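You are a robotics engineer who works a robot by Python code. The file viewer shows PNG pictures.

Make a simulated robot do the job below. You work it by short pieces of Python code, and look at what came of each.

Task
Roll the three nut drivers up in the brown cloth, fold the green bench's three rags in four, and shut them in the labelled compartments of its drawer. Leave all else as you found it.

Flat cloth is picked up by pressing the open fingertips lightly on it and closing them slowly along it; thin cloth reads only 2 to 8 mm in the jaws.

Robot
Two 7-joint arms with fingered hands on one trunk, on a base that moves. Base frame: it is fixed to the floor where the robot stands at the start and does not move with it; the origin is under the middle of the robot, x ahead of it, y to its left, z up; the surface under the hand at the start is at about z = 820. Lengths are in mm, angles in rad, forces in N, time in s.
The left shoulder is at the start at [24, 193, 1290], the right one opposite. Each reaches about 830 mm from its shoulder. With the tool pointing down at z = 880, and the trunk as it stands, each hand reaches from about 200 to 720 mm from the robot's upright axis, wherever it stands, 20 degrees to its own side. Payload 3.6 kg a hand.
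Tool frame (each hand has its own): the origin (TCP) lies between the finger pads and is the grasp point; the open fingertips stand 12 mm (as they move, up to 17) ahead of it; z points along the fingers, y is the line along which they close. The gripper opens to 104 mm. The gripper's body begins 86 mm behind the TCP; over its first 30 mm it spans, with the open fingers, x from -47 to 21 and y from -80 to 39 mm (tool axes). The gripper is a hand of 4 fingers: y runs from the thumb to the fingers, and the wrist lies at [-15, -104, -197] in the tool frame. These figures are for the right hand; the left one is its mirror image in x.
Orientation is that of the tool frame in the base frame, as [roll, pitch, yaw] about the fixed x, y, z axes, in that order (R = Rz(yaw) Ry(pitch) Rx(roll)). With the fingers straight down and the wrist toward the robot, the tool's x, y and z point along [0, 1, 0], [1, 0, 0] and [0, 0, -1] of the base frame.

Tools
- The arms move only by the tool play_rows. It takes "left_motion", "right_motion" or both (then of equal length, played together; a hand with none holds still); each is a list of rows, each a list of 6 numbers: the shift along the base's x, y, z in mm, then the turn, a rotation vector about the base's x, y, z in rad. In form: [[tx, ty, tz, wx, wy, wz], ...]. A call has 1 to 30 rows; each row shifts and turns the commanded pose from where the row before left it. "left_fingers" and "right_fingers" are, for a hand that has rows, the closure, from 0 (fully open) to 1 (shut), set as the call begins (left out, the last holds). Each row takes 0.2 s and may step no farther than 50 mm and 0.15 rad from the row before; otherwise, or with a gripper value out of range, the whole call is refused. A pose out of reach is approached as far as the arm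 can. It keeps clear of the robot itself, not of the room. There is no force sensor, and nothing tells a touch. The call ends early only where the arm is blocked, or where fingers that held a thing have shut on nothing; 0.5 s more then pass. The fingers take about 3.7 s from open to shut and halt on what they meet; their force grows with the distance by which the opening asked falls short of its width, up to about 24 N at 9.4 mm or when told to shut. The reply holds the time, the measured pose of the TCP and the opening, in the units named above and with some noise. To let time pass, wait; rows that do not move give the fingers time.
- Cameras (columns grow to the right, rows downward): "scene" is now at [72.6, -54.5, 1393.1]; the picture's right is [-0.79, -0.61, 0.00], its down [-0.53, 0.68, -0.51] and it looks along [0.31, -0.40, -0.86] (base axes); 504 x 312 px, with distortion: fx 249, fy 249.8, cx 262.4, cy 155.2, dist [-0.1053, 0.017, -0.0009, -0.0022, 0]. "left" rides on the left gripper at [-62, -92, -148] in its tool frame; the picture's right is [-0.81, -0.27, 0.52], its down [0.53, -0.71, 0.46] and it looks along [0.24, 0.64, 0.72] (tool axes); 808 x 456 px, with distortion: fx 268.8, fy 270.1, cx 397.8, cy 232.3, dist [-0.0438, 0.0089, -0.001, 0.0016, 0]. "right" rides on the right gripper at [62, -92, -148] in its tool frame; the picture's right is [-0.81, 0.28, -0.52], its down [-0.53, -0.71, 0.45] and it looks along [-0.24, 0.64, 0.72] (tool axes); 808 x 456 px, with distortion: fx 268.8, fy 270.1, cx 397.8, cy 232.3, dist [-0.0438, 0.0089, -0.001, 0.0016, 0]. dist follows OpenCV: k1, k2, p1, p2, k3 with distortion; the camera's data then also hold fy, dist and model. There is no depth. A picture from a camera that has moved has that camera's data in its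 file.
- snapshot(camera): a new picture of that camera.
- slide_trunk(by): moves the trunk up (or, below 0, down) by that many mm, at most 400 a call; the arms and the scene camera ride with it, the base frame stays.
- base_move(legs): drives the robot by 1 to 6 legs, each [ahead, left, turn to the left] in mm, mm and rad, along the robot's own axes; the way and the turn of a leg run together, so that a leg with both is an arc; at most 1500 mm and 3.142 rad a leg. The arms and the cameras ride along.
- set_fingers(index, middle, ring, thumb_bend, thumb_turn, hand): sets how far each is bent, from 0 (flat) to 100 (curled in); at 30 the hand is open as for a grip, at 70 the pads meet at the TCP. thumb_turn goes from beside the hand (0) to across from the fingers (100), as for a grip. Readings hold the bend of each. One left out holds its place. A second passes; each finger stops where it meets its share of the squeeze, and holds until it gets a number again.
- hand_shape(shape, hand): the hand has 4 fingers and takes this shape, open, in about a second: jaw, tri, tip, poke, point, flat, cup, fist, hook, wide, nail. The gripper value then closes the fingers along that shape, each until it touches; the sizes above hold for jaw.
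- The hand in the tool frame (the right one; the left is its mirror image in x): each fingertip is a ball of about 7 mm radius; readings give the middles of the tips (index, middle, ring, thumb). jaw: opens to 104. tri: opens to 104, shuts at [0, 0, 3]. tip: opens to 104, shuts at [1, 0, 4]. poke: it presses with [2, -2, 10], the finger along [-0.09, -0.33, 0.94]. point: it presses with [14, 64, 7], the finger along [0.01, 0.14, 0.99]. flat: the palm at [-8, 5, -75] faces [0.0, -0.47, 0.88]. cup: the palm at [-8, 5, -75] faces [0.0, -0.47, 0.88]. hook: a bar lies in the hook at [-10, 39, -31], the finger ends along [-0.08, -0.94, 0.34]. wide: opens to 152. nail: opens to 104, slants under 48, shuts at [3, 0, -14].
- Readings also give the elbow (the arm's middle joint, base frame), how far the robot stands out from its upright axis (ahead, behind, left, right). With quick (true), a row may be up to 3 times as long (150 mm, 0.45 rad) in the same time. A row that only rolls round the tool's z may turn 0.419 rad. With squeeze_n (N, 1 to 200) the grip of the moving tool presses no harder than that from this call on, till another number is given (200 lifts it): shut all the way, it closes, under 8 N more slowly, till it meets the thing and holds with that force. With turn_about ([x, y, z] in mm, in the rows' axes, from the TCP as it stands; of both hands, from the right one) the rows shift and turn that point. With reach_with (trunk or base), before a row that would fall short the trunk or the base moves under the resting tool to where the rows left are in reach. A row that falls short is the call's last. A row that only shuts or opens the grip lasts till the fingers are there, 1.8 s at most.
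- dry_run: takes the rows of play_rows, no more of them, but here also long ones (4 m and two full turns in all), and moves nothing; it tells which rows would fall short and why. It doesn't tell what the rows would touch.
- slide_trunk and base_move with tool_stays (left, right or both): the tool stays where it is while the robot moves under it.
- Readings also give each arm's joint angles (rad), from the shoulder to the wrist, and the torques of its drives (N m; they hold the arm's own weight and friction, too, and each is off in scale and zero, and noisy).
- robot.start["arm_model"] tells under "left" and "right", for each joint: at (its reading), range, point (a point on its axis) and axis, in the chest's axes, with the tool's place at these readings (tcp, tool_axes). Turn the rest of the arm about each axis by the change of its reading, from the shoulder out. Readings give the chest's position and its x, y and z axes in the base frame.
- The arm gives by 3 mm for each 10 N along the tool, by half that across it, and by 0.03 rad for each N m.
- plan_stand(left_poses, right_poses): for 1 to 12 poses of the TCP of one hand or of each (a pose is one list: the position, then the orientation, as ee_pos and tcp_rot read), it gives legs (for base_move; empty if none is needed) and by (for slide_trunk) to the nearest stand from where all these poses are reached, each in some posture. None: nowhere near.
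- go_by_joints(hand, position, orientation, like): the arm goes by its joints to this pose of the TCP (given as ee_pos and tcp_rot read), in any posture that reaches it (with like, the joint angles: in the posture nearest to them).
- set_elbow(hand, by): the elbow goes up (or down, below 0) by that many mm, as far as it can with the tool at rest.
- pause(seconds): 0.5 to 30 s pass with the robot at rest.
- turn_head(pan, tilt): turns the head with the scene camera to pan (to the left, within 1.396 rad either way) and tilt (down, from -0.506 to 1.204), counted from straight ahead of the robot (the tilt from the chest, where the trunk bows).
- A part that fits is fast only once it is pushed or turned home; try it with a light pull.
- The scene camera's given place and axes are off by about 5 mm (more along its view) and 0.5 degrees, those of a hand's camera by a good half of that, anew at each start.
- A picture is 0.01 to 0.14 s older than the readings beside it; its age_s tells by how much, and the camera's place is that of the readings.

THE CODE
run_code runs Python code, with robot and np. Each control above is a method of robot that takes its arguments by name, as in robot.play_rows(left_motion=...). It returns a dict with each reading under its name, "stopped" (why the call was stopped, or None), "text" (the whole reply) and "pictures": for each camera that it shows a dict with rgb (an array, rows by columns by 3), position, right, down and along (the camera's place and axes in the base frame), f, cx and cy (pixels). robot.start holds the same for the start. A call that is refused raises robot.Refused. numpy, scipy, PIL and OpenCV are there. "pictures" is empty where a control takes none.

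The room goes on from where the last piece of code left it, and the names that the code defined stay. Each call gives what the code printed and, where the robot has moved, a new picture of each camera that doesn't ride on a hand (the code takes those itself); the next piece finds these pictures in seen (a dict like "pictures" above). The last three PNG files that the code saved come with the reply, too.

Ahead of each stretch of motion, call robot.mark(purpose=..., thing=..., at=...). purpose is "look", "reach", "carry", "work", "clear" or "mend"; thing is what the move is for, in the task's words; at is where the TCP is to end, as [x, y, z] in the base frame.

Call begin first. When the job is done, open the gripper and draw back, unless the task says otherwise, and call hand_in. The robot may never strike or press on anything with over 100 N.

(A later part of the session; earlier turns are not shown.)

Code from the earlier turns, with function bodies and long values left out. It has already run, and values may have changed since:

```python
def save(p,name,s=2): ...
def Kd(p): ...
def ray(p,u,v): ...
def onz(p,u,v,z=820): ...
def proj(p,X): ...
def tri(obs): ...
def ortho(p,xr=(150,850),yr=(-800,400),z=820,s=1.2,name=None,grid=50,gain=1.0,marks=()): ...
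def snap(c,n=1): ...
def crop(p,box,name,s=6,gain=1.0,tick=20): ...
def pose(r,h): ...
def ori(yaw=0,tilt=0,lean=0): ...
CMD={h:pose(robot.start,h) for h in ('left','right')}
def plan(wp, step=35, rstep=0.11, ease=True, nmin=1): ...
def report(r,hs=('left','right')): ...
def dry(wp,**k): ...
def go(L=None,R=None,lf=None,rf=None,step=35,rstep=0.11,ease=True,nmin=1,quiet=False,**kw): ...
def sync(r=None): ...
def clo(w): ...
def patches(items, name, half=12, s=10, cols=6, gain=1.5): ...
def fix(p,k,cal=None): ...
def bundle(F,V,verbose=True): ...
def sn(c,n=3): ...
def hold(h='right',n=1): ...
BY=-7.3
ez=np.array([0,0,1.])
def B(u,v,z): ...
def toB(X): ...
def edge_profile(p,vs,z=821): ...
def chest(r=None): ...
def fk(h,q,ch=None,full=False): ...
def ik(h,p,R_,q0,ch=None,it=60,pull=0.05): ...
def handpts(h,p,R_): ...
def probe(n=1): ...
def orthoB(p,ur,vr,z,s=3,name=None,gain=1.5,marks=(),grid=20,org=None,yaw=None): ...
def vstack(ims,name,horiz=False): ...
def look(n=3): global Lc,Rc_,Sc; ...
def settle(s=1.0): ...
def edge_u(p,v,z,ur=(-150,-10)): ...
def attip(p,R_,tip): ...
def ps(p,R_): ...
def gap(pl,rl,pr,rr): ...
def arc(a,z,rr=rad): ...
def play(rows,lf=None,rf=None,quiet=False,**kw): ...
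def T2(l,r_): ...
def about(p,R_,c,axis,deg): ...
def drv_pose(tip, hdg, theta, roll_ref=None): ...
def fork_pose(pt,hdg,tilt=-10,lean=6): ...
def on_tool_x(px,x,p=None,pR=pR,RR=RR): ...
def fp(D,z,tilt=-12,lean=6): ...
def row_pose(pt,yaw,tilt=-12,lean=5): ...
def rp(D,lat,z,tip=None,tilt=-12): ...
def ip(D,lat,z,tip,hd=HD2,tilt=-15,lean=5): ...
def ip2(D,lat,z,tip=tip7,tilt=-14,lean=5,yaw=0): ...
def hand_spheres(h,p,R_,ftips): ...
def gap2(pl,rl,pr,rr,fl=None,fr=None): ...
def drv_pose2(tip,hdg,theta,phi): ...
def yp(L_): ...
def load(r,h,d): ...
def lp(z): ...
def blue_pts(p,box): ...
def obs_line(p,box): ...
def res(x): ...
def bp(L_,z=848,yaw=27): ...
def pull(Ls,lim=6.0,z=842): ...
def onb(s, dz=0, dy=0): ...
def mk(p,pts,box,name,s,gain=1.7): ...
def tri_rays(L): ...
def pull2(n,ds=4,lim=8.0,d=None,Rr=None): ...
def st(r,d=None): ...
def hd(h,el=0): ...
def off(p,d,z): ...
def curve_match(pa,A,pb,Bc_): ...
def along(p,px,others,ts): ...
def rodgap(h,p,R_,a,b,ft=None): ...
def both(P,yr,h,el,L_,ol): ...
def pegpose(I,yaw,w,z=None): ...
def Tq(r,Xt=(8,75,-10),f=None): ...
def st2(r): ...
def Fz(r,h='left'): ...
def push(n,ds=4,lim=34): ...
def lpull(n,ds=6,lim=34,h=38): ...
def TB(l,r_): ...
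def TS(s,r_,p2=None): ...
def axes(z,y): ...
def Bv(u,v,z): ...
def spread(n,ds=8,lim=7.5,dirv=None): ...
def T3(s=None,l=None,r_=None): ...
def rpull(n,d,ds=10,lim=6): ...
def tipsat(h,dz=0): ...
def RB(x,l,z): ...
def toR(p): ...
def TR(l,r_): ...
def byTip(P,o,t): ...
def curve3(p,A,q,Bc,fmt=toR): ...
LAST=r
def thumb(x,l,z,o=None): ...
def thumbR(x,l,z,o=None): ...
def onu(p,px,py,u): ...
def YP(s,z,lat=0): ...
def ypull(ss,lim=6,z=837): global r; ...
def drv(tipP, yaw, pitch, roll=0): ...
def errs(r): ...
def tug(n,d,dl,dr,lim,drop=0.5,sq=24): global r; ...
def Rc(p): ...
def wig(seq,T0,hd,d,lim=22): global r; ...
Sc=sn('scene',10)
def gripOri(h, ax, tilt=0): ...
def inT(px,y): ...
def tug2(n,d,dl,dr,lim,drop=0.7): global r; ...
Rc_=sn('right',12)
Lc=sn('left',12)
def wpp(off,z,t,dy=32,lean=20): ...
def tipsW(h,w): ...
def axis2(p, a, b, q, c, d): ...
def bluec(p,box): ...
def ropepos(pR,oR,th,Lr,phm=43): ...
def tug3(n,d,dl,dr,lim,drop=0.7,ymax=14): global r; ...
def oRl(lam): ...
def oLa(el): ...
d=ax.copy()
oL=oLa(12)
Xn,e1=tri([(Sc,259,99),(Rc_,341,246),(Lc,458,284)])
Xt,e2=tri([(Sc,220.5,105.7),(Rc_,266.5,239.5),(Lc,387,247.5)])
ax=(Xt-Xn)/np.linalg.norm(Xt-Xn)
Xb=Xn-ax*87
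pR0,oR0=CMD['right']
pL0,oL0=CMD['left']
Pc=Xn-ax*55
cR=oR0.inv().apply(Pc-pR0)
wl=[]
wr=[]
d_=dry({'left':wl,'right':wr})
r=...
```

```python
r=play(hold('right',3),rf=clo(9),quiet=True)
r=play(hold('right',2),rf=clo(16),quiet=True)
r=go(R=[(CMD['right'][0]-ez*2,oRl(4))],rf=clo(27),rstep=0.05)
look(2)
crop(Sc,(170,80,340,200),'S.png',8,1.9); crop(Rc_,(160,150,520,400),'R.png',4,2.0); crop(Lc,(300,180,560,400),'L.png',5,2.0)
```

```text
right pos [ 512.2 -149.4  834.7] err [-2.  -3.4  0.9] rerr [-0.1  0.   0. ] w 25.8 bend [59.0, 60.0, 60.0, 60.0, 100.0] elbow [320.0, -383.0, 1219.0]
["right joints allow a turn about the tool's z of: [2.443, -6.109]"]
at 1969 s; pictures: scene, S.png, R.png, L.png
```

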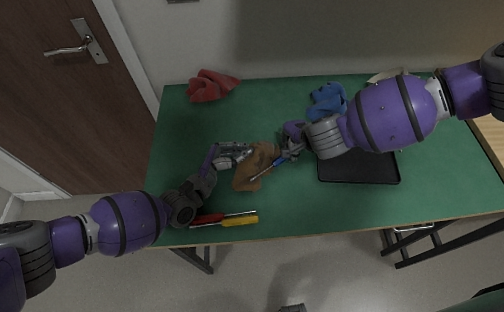

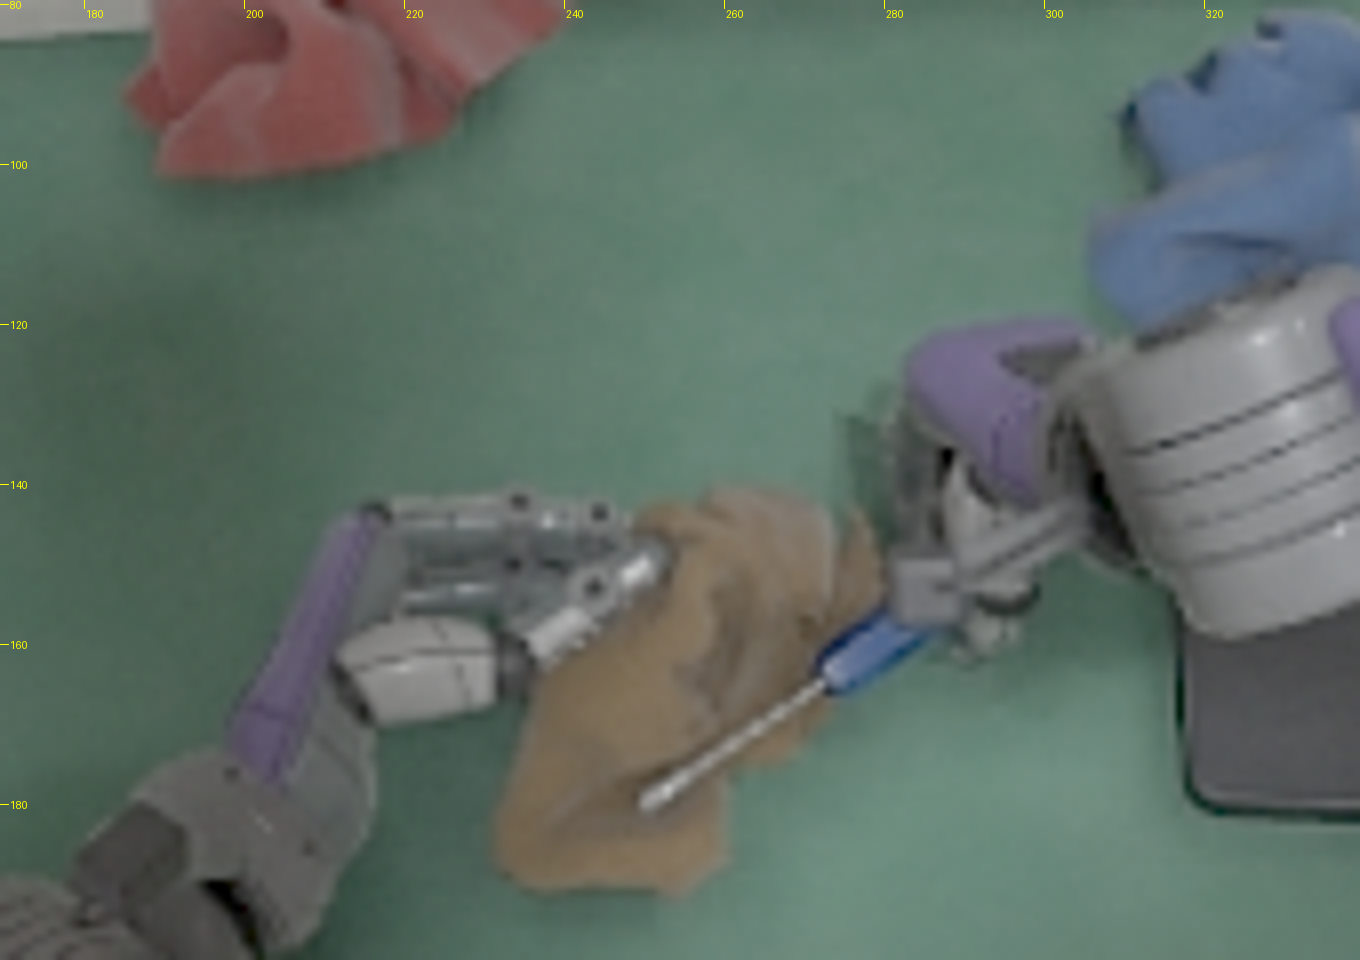

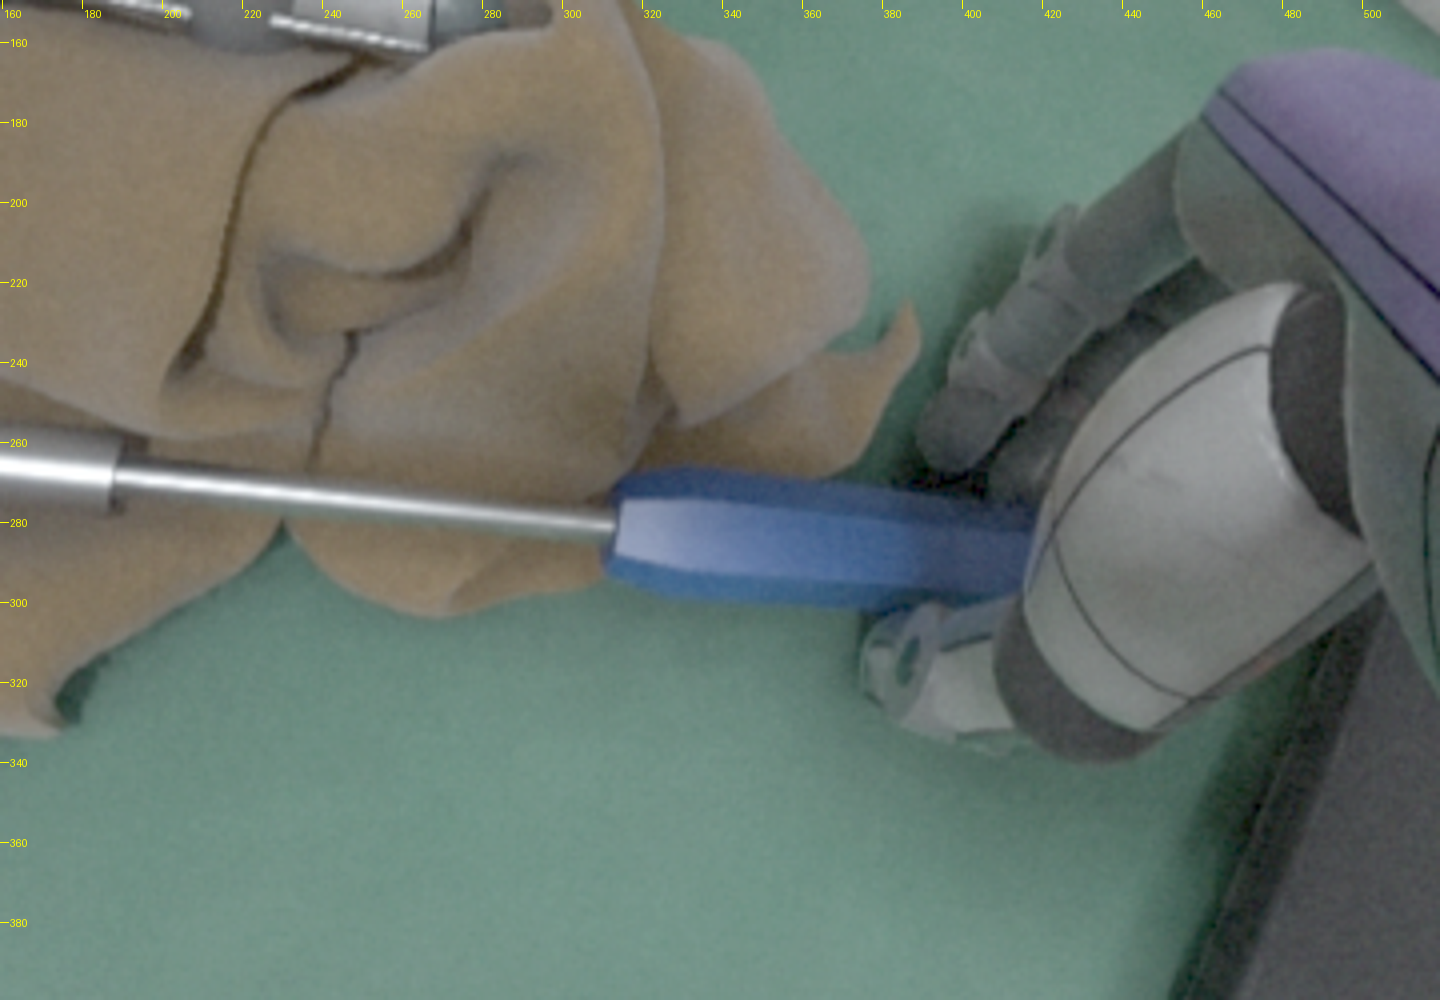

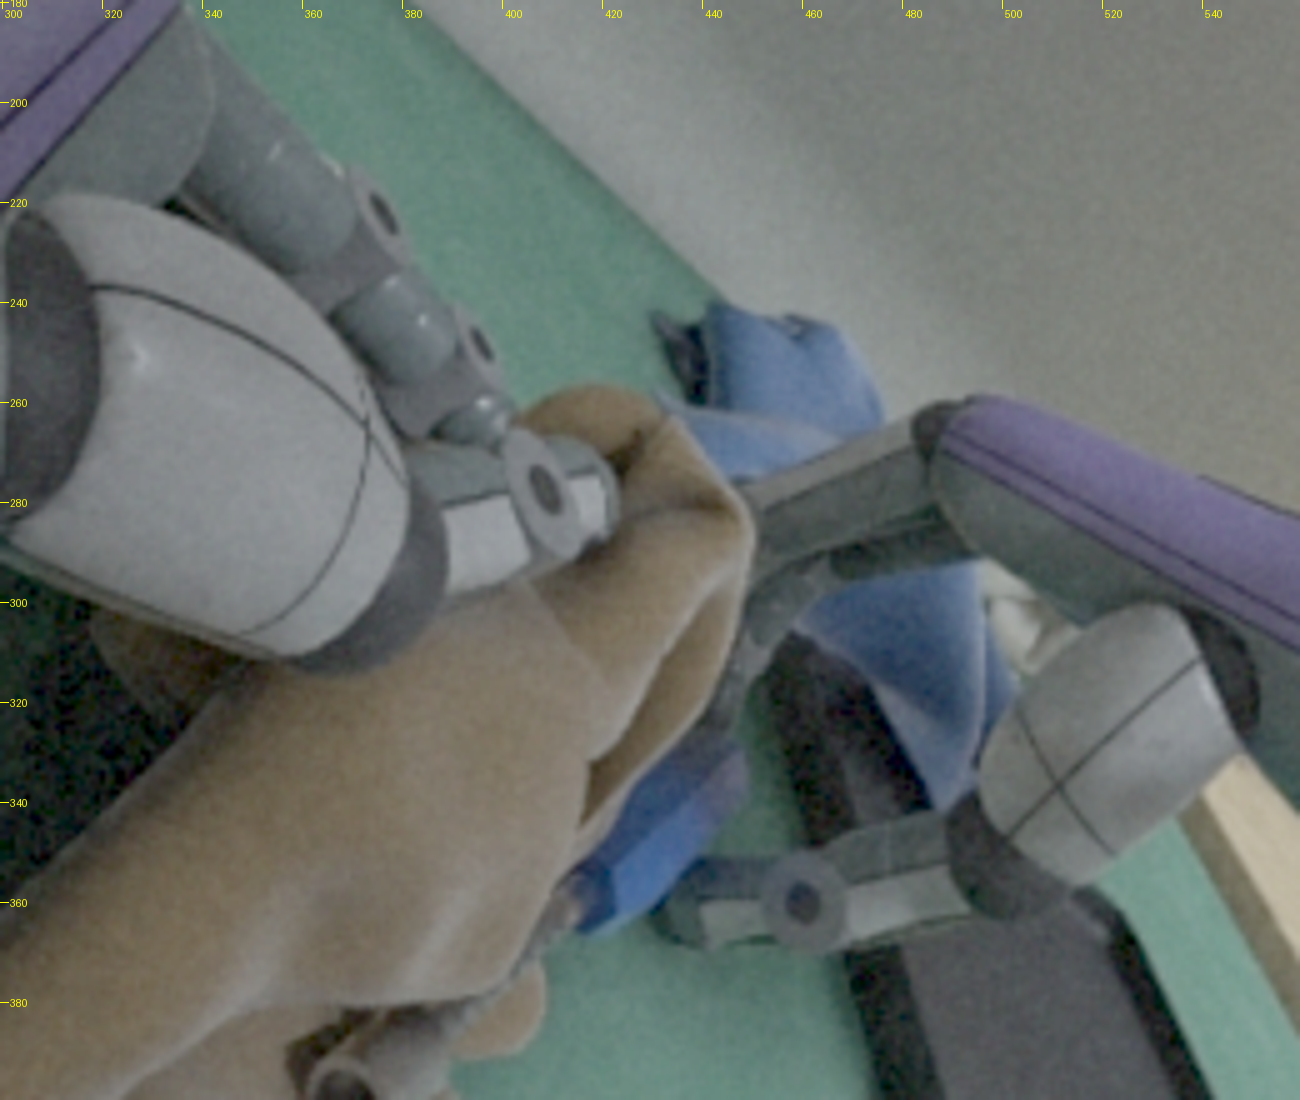

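```python
look(1)
save(Sc,'s.png',2); save(Lc,'l.png',1); save(Rc_,'r.png',1)
print(CMD)
print({k:LAST[k] for k in LAST if k not in ('pictures','text')} if isinstance(LAST,dict) else LAST)
```

```text
{'left': (array([510.81611656, -41.21321111, 868.        ]), Rotation.from_matrix(array([[-9.35344150e-03,  9.96050579e-01,  8.82935888e-02],
                            [ 1.04930157e-01,  8.87876382e-02, -9.90508161e-01],
                            [-9.94435606e-01,  7.21644966e-16, -1.05346214e-01]]))), 'right': (array([ 514.22963137, -145.9764434 ,  833.81477634]), Rotation.from_matrix(array([[-4.69917018e-02,  9.98889875e-01, -3.28597989e-03],
                            [ 9.96456629e-01,  4.71064507e-02,  6.96790353e-02],
                            [ 6.97564737e-02,  2.08166817e-17, -9.97564050e-01]])))}
{'stopped': None, 'clock': 1968.7, 'left_ee_pos': [511.0, -40.2, 867.7], 'left_tcp_rot': [-3.108, 1.468, 1.69], 'left_gripper_width': 0.0, 'left_shape': 'jaw', 'left_bend': [66.0, 72.0, 72.0, 73.0, 97.0], 'left_fingertips': [[-4.6, 10.0, 5.1], [10.0, 1.5, 2.2], [27.1, 0.5, -0.2], [-11.3, -3.7, 1.7]], 'left_joint angles': [0.956, 0.513, -1.71, 1.264, 1.269, 0.632, 1.223], 'left_joint torques': [11.4, 0.25, 5.15, 2.88, 0.1, 1.0, -0.22], 'left_elbow': [266.0, 321.0, 1070.0], 'right_ee_pos': [512.2, -149.4, 834.7], 'right_tcp_rot': [3.142, -0.068, 1.618], 'right_gripper_width': 25.8, 'right_shape': 'jaw', 'right_bend': [59.0, 60.0, 60.0, 60.0, 100.0], 'right_fingertips': [[6.0, 20.8, 3.0], [-11.1, 21.3, 3.8], [-26.9, 21.1, -0.5], [0.0, -22.5, 2.6]], 'right_joint angles': [1.595, 0.731, -2.187, 1.808, 0.295, -0.801, 1.843], 'right_joint torques': [11.95, 1.12, 4.38, 1.19, -0.45, 0.09, -0.1], 'right_elbow': [320.0, -383.0, 1219.0], "right joints allow a turn about the tool's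 z of": [2.443, -6.109], 'trunk travel left (down, up)': [-509.0, 28.0], 'robot x, y, heading': [55.7, -4.3, -0.001], 'stands out': [520.0, 260.0, 390.0, 460.0], 'chest position': [60.9, -0.0, 1291.8], 'chest axes': [[0.9728, -0.0001, -0.2316], [0.0001, 1.0, 0.0], [0.2316, 0.0, 0.9728]], 'head pan, tilt': [-0.201, 1.0]}
at 1969 s; pictures: s.png, l.png, r.png
```

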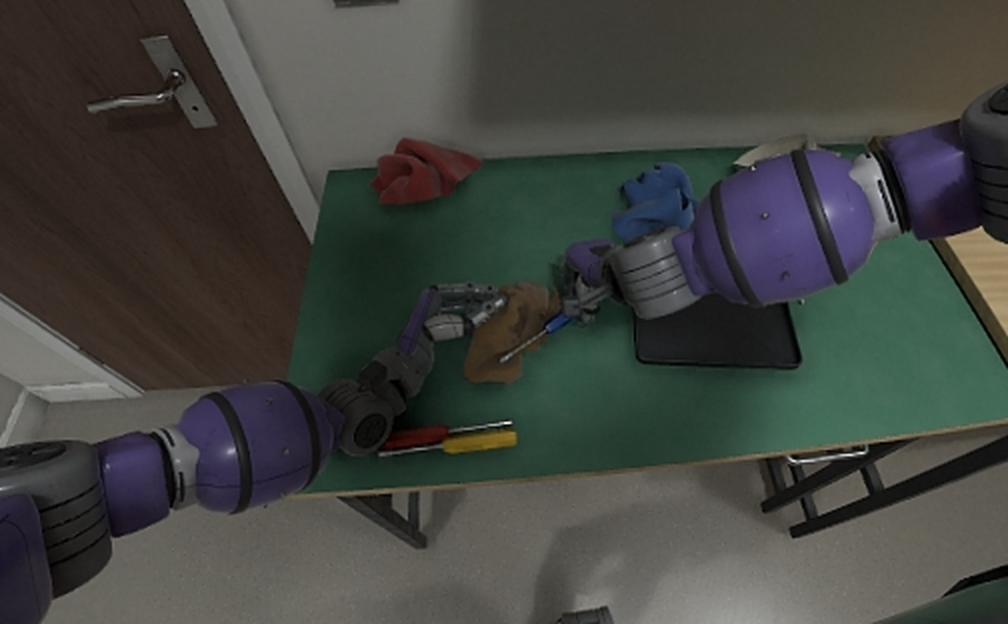

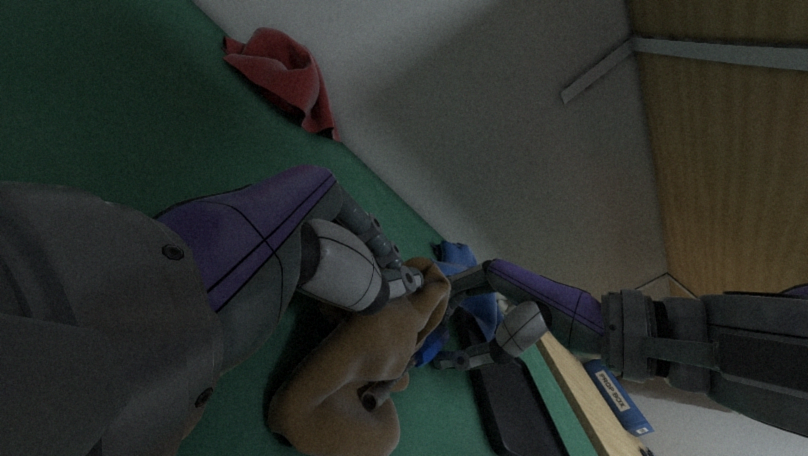

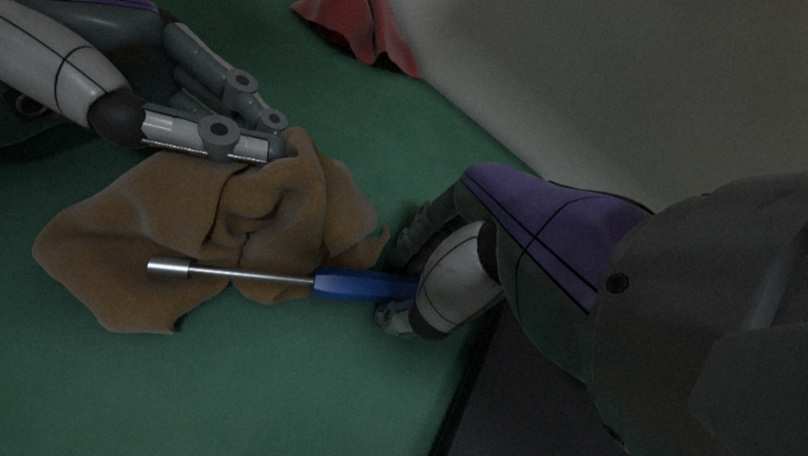

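```python
crop(Sc,(225,130,325,200),'s.png',10)
crop(Rc_,(120,200,460,360),'r.png',3)
crop(Lc,(300,230,520,440),'l.png',4)
```

```text
at 1969 s; pictures: s.png, r.png, l.png
```

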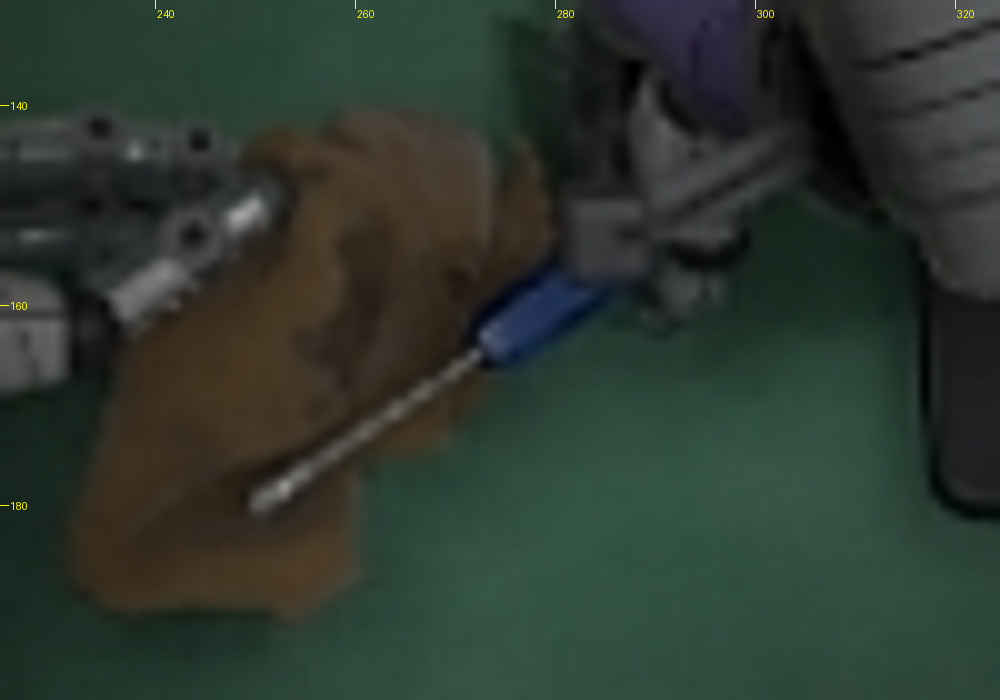

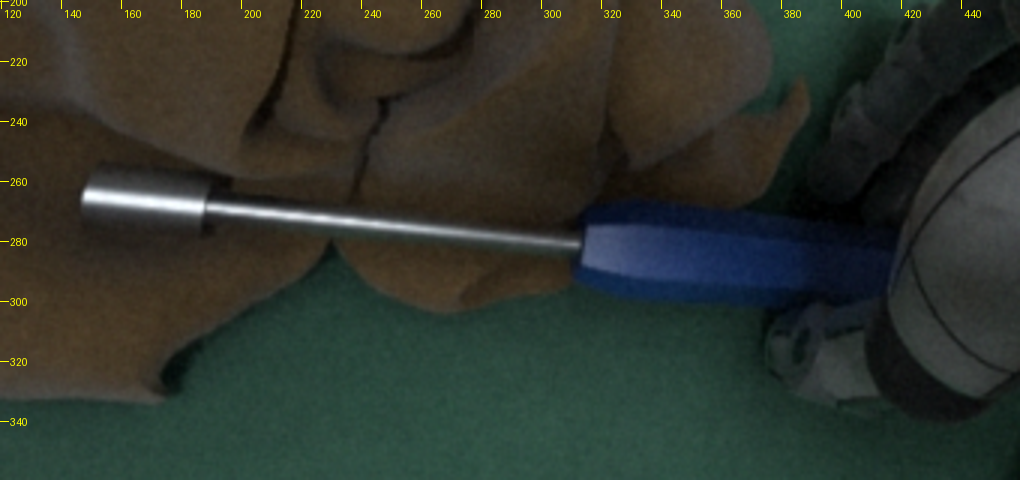

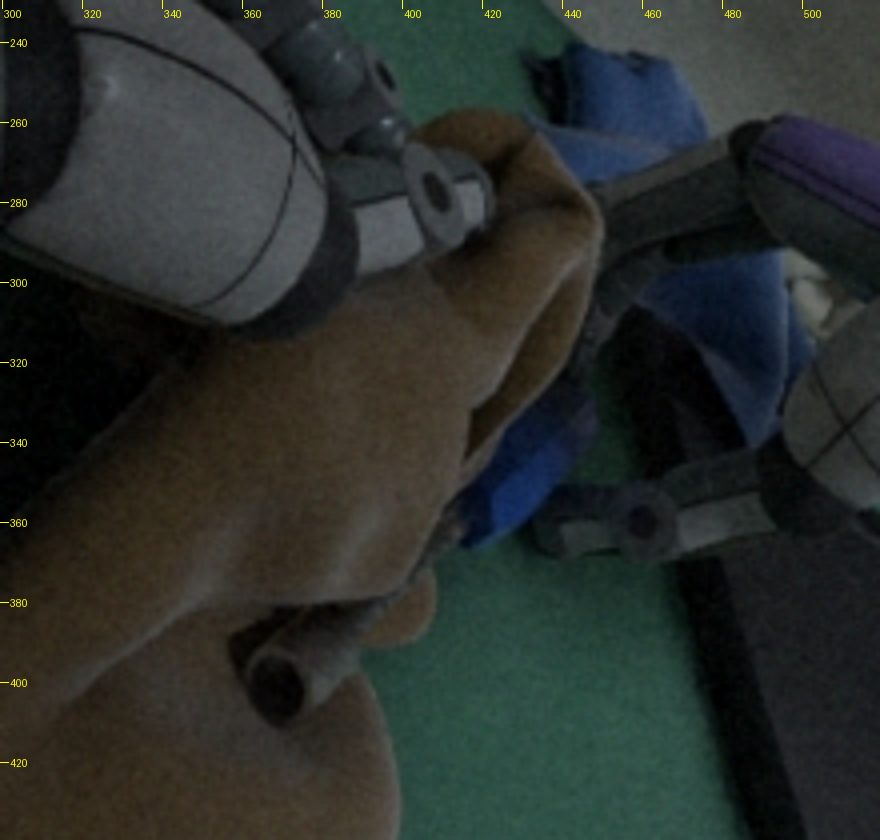

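```python
print('tip',T3((249.8,179.8),(368.5,401),(147,265)))
print('neck',T3((272.8,164.2),(412,362),(313,281.5)))
print('butt guess left',toB(onz(Lc,441,335,831)))
print(tipsat('right')); print(tipsat('left'))
print('corner near fingers',T3((277,143.5),None,(387,226)))
print('corner near',T3((253.5,191),None,(174,332)))
orthoB(Sc,(-190,200),(-260,260),825,2,'s.png')
```

```text
tip (array([-39., -24., 838.]), array([0.2, 0.5, 0.6]), 72)
neck (array([  6., -87., 830.]), array([1.2, 1.6, 0.6]), 75)
butt guess left [  49.50209565 -148.05344931  831.        ]
[array([ 534.71473262, -138.80885234,  831.24062304]), array([ 536.01510687, -155.76896425,  829.24973609]), array([ 536.5719275 , -171.82202014,  832.43710923]), array([ 491.74606564, -146.85517305,  831.22110981])]
[array([521.26994548, -45.85960507, 872.0371381 ]), array([512.41090391, -42.20984603, 857.82388227]), array([511.04300486, -38.1271084 , 841.07186431]), array([507.38652241, -44.41130002, 879.05803379])]
corner near fingers (array([  54., -101.,  857.]), array([0.7, 0.7]), 81)
corner near (array([-48., -35., 783.]), array([5.3, 5.3]), 114)
at 1969 s; pictures: s.png
```

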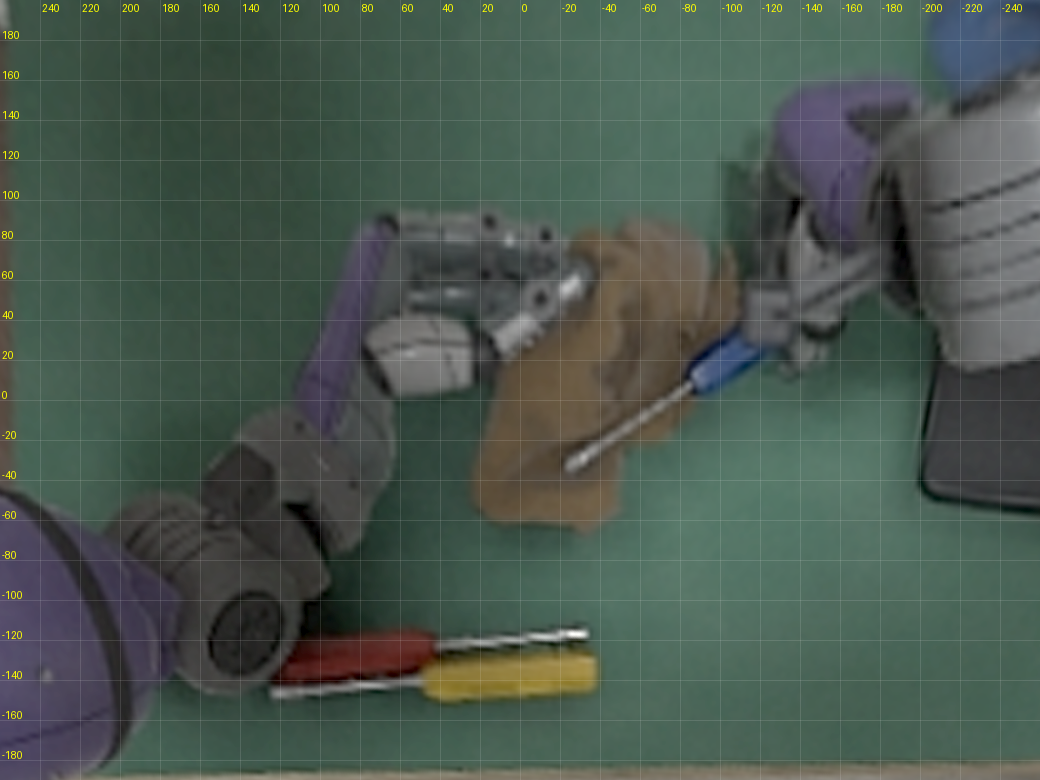

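```python
nk=np.array([6,-87.]); a=np.array([0.581,-0.814])
g=nk+50*a
oB=ori(BY+35.5,0,0)
P=B(g[0],g[1],832)
robot.mark(purpose='reach',thing='blue nut driver',at=P.tolist())
d_=dry({'right':[(P,oB)]})
print(gap2(*CMD['left'],P,oB))
if 'every row' in d_['text']:
    play(hold('right',1),rf=clo(36),quiet=True)
    r=go(R=[(P,oB)],rf=clo(36),nmin=5)
    look(1); crop(Rc_,(200,150,560,400),'r.png',3)
```

```text
dry 5 every row is in reach
right fingertips at the last pose, as now bent (base frame): [[521.0, -131.0, 829.0], [529.0, -146.0, 829.0], [536.0, -160.0, 833.0], [486.0, -157.0, 830.0]]
(np.float64(59.1), 0, 2)
right pos [ 505.1 -146.8  833.6] err [-1.3 -3.1  1.6] rerr [-0.2  0.1  0. ] w 33.6 bend [56.0, 56.0, 56.0, 57.0, 100.0] elbow [316.0, -392.0, 1230.0]
["right joints allow a turn about the tool's z of: [2.793, -5.76]"]
at 1971 s; pictures: scene, r.png
```

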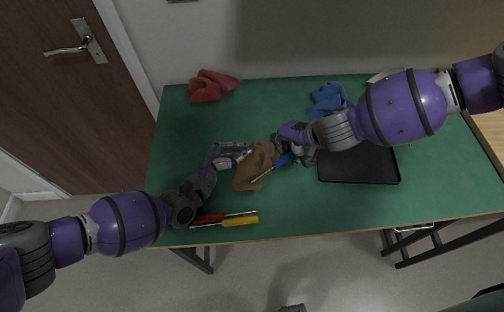

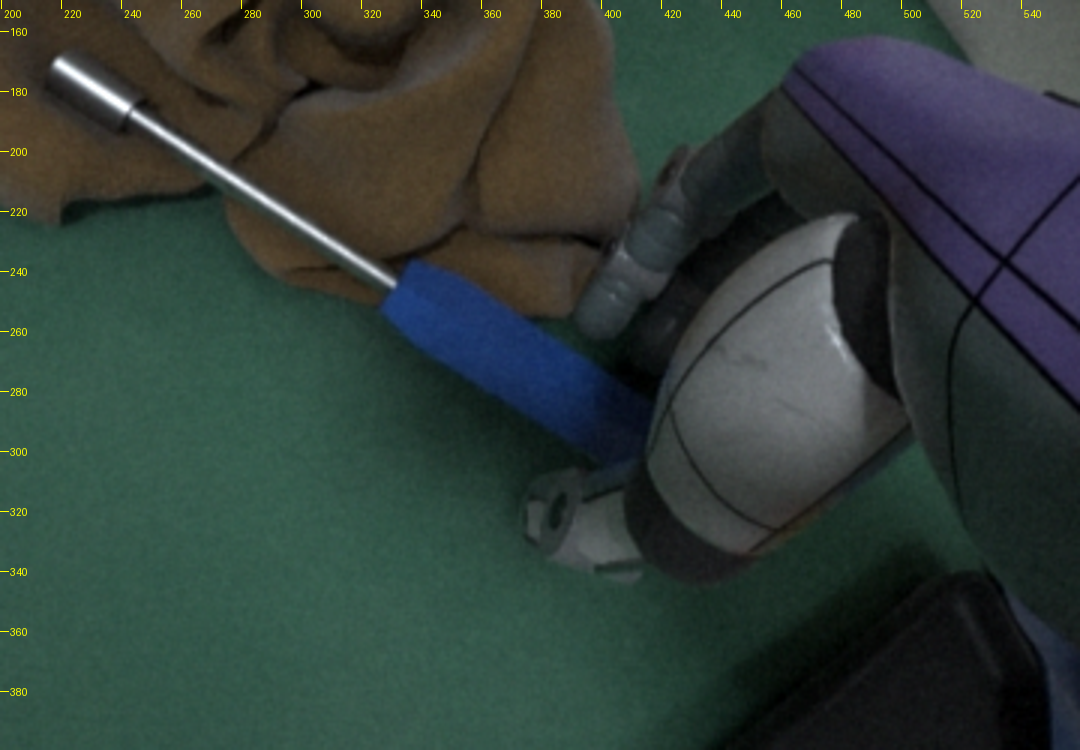

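```python
r=play(hold('right',1),rf=1.0,squeeze_n=12)
r=play(hold('right',2),rf=1.0,squeeze_n=12)
look(1); crop(Rc_,(200,150,560,400),'r.png',3); crop(Lc,(300,230,520,440),'l.png',4)
```

```text
right pos [ 504.9 -146.6  833.6] err [-1.5 -2.9  1.6] rerr [-0.2  0.1  0. ] w 9.2 bend [65.0, 67.0, 68.0, 66.0, 100.0] elbow [316.0, -391.0, 1230.0]
["right joints allow a turn about the tool's z of: [2.793, -5.76]"]
right pos [ 504.9 -146.6  833.6] err [-1.5 -2.9  1.6] rerr [-0.1  0.2 -0.1] w 9.2 bend [65.0, 67.0, 68.0, 66.0, 100.0] elbow [316.0, -391.0, 1230.0]
["right joints allow a turn about the tool's z of: [2.793, -5.76]"]
at 1973 s; pictures: scene, r.png, l.png
```

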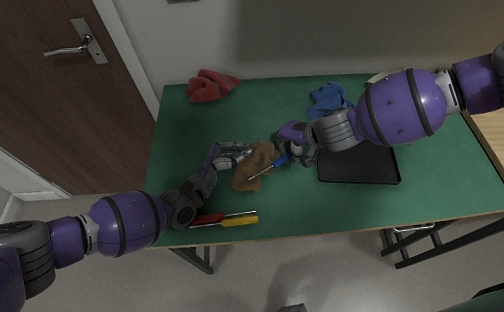

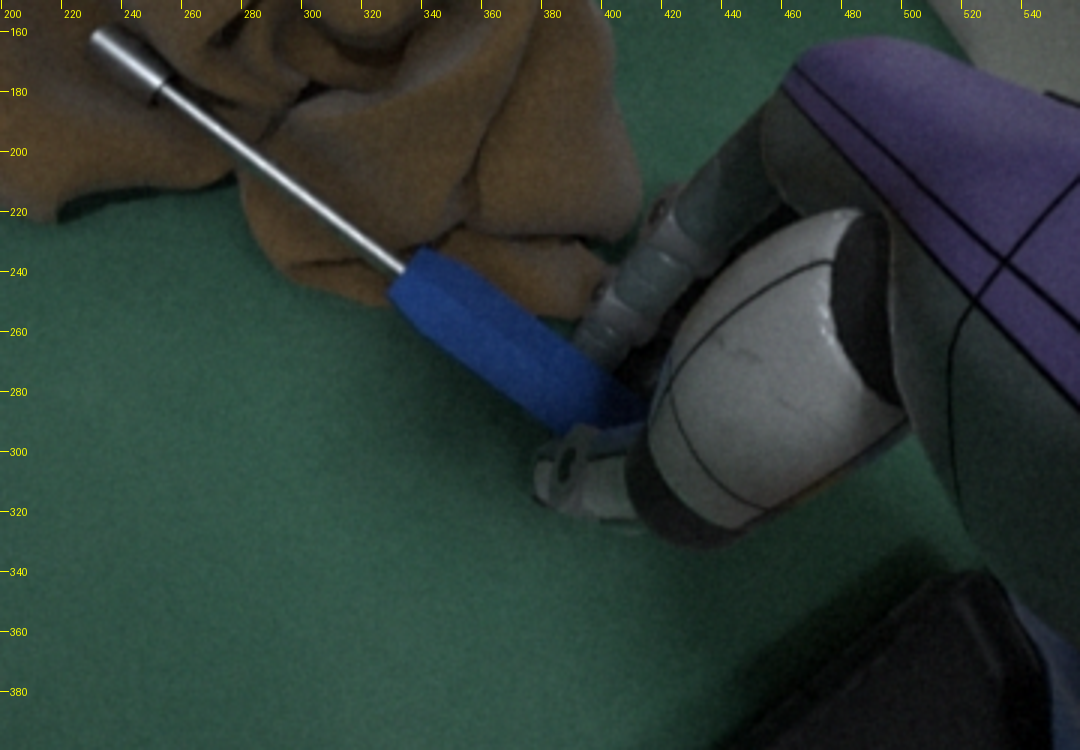

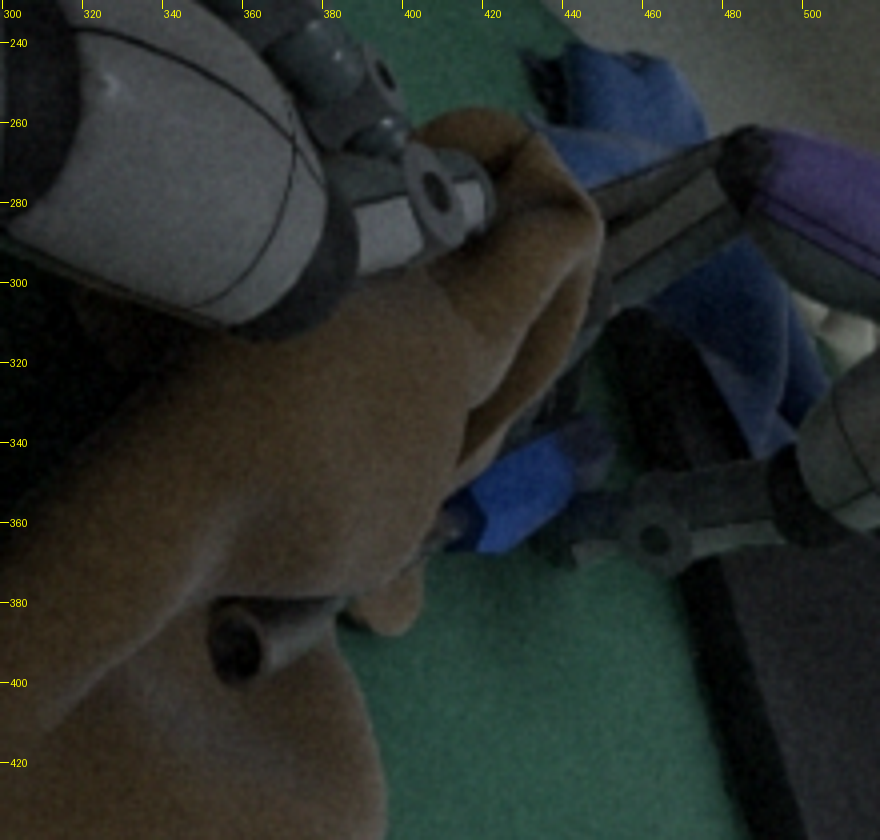

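```python
robot.mark(purpose='carry',thing='blue nut driver',at=B(-125,-199,834).tolist())
P1=B(25,-135,865)
d_=dry({'right':[(P1,oB)]})
if 'every row' in d_['text']:
    r=go(R=[(P1,oB)],nmin=4)
    look(1); crop(Rc_,(200,120,560,400),'r.png',3); crop(Lc,(300,230,520,440),'l.png',4)
```

```text
dry 2 every row is in reach
right fingertips at the last pose, as now bent (base frame): [[502.0, -142.0, 861.0], [510.0, -156.0, 863.0], [515.0, -172.0, 865.0], [479.0, -159.0, 862.0]]
right pos [ 494.5 -152.1  866.4] err [-1.  -2.4  1.4] rerr [-0.1  0.2 -0.1] w 9.5 bend [65.0, 67.0, 68.0, 66.0, 100.0] elbow [301.0, -411.0, 1246.0]
["right joints allow a turn about the tool's z of: [2.443, -0.349]"]
at 1974 s; pictures: scene, r.png, l.png
```

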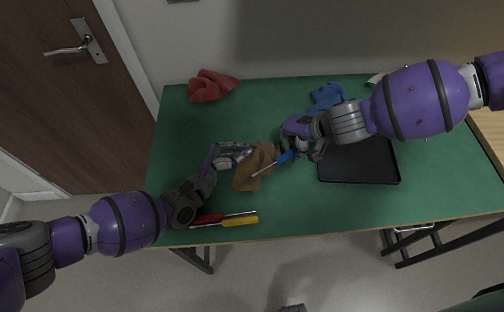

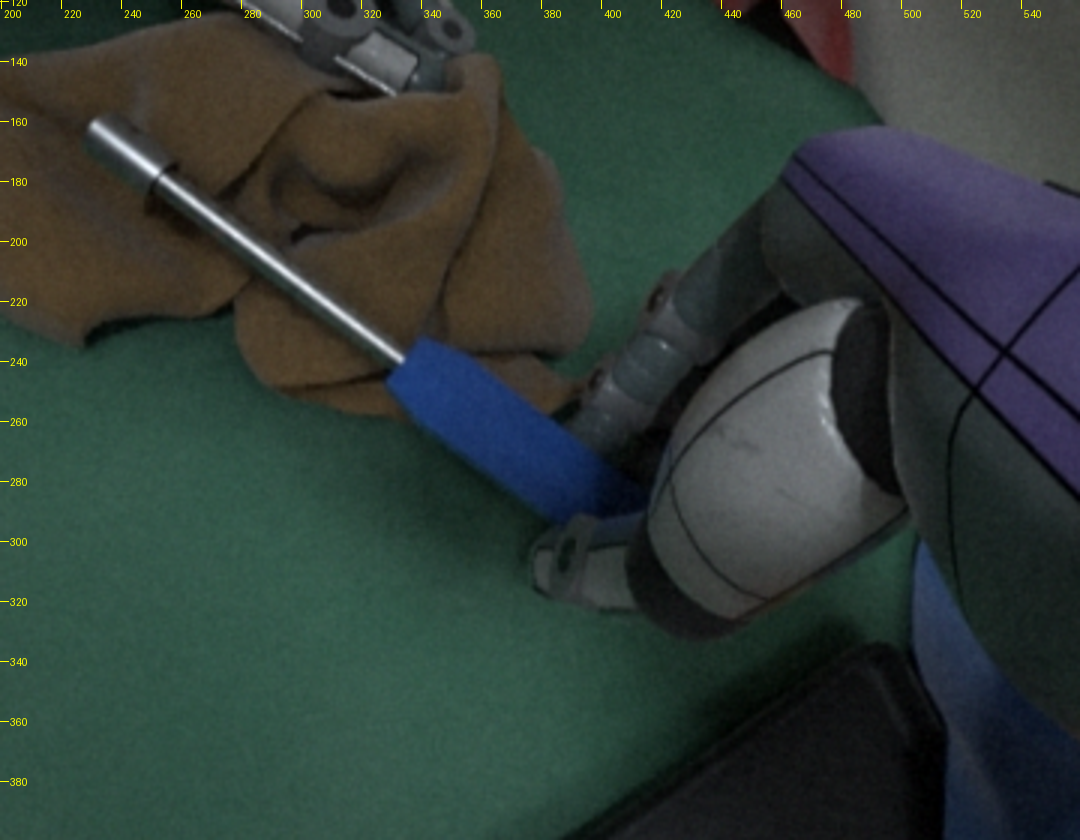

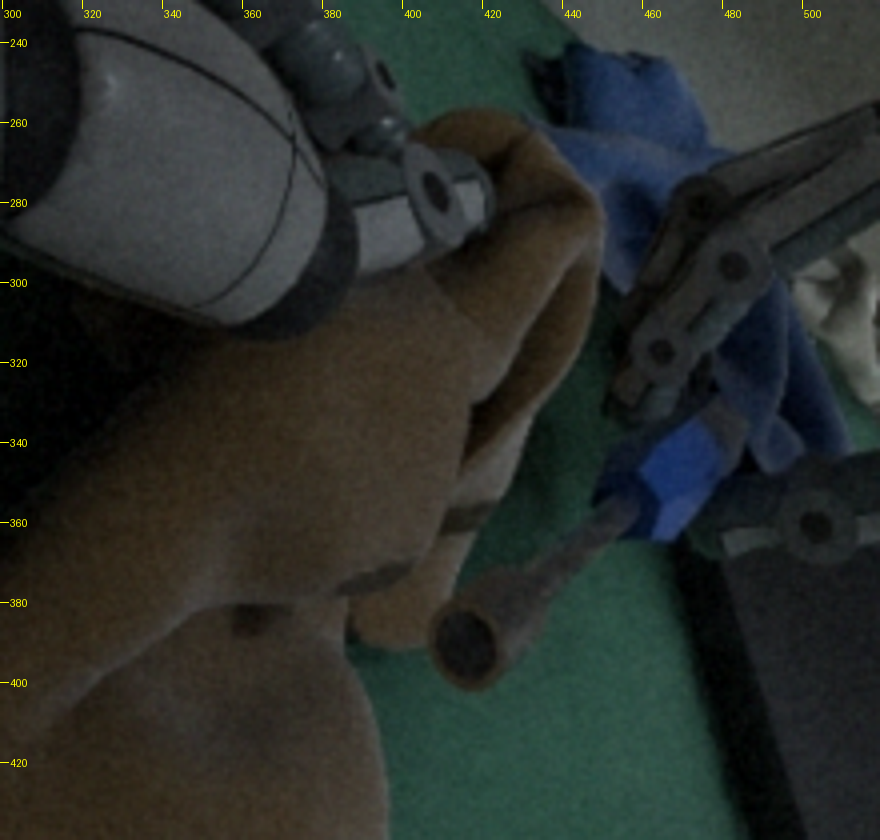

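```python
sync()
o0=ori(BY,0,0)
wp=[(B(-60,-185,872),ori(BY+15,0,0)),(B(-122,-202,852),o0),(B(-124,-203,833.5),o0)]
d_=dry({'right':wp})
if 'every row' in d_['text']:
    r=go(R=wp,step=30)
    r=play(hold('right',1),rf=clo(40))
    look(1); crop(Rc_,(100,120,560,400),'r.png',2); orthoB(Sc,(-190,200),(-260,260),825,2,'s.png')
```

```text
dry 8 every row is in reach
right fingertips at the last pose, as now bent (base frame): [[351.0, -194.0, 828.0], [349.0, -211.0, 830.0], [345.0, -226.0, 832.0], [322.0, -195.0, 829.0]]
right pos [ 339.2 -198.6  833.3] err [ 0.1 -0.4 -0.2] rerr [-0.3 -0.3  0.2] w 9.5 bend [66.0, 67.0, 68.0, 66.0, 100.0] elbow [227.0, -448.0, 1179.0]
["right joints allow a turn about the tool's z of: [1.396, -1.222]"]
right pos [ 339.2 -198.5  833.4] err [ 0.1 -0.3 -0.1] rerr [-0.3 -0.3  0.2] w 37.8 bend [54.0, 55.0, 55.0, 55.0, 100.0] elbow [227.0, -448.0, 1179.0]
["right joints allow a turn about the tool's z of: [1.396, -1.222]"]
at 1978 s; pictures: scene, r.png, s.png
```

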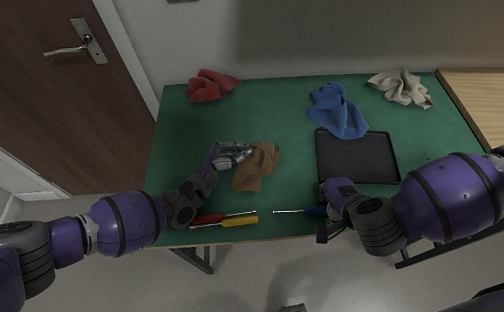

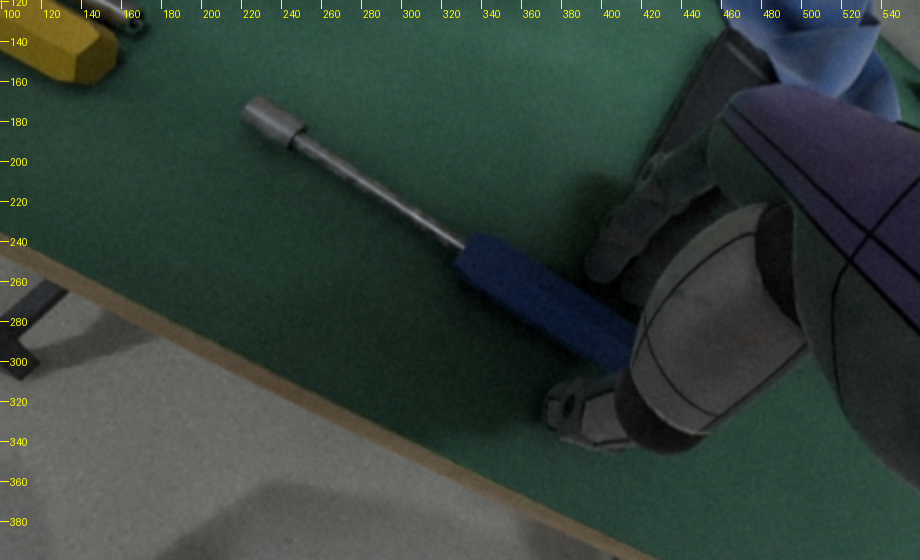

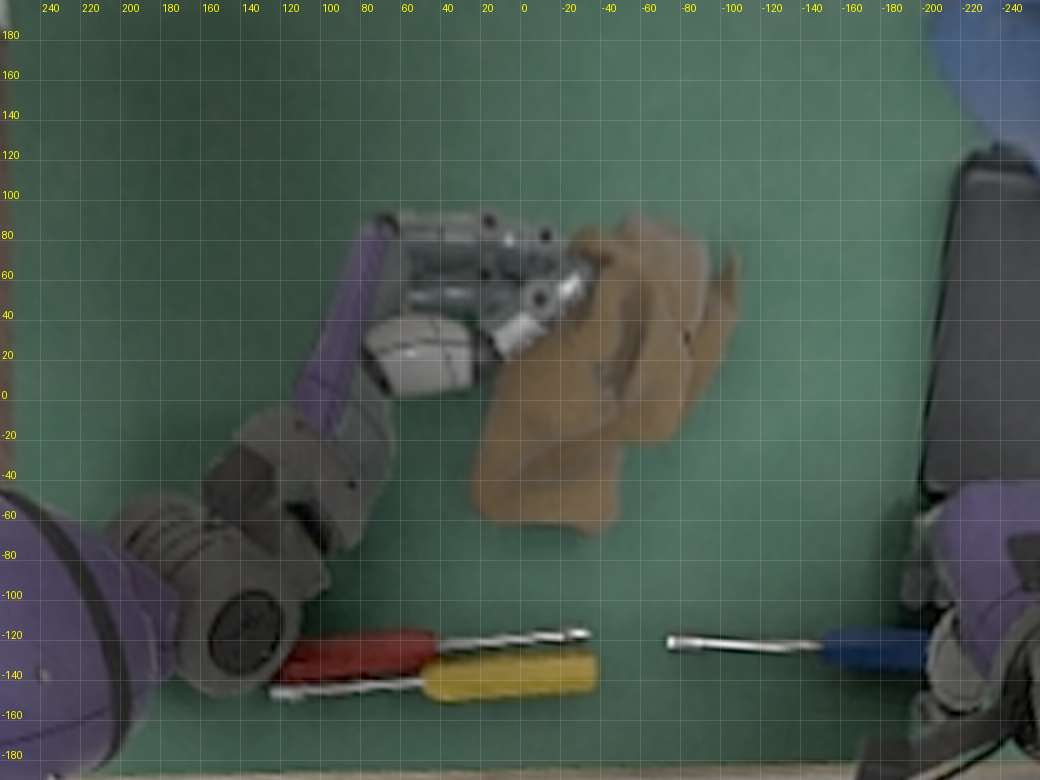

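```python
robot.mark(purpose='reach',thing='brown cloth corner',at=B(50,-105,850).tolist())
wp=[(B(-122,-203,870),o0),(B(30,-140,900),ori(BY,-5,0))]
d_=dry({'right':wp})
if 'every row' in d_['text']:
    r=go(R=wp,step=40)
    look(2); crop(Rc_,(150,100,510,400),'r.png',3); crop(Sc,(225,130,305,200),'s.png',10); crop(Lc,(300,230,520,440),'l.png',4)
```

```text
dry 8 every row is in reach
right fingertips at the last pose, as now bent (base frame): [[527.0, -153.0, 898.0], [525.0, -170.0, 898.0], [523.0, -187.0, 902.0], [471.0, -151.0, 894.0]]
right pos [ 500.3 -155.3  900.2] err [ 0.4 -0.   0.2] rerr [-0.3  0.1  0.1] w 37.5 bend [55.0, 55.0, 55.0, 55.0, 100.0] elbow [300.0, -403.0, 1212.0]
["right joints allow a turn about the tool's z of: [1.745, -1.047]"]
at 1980 s; pictures: scene, r.png, s.png, l.png
```

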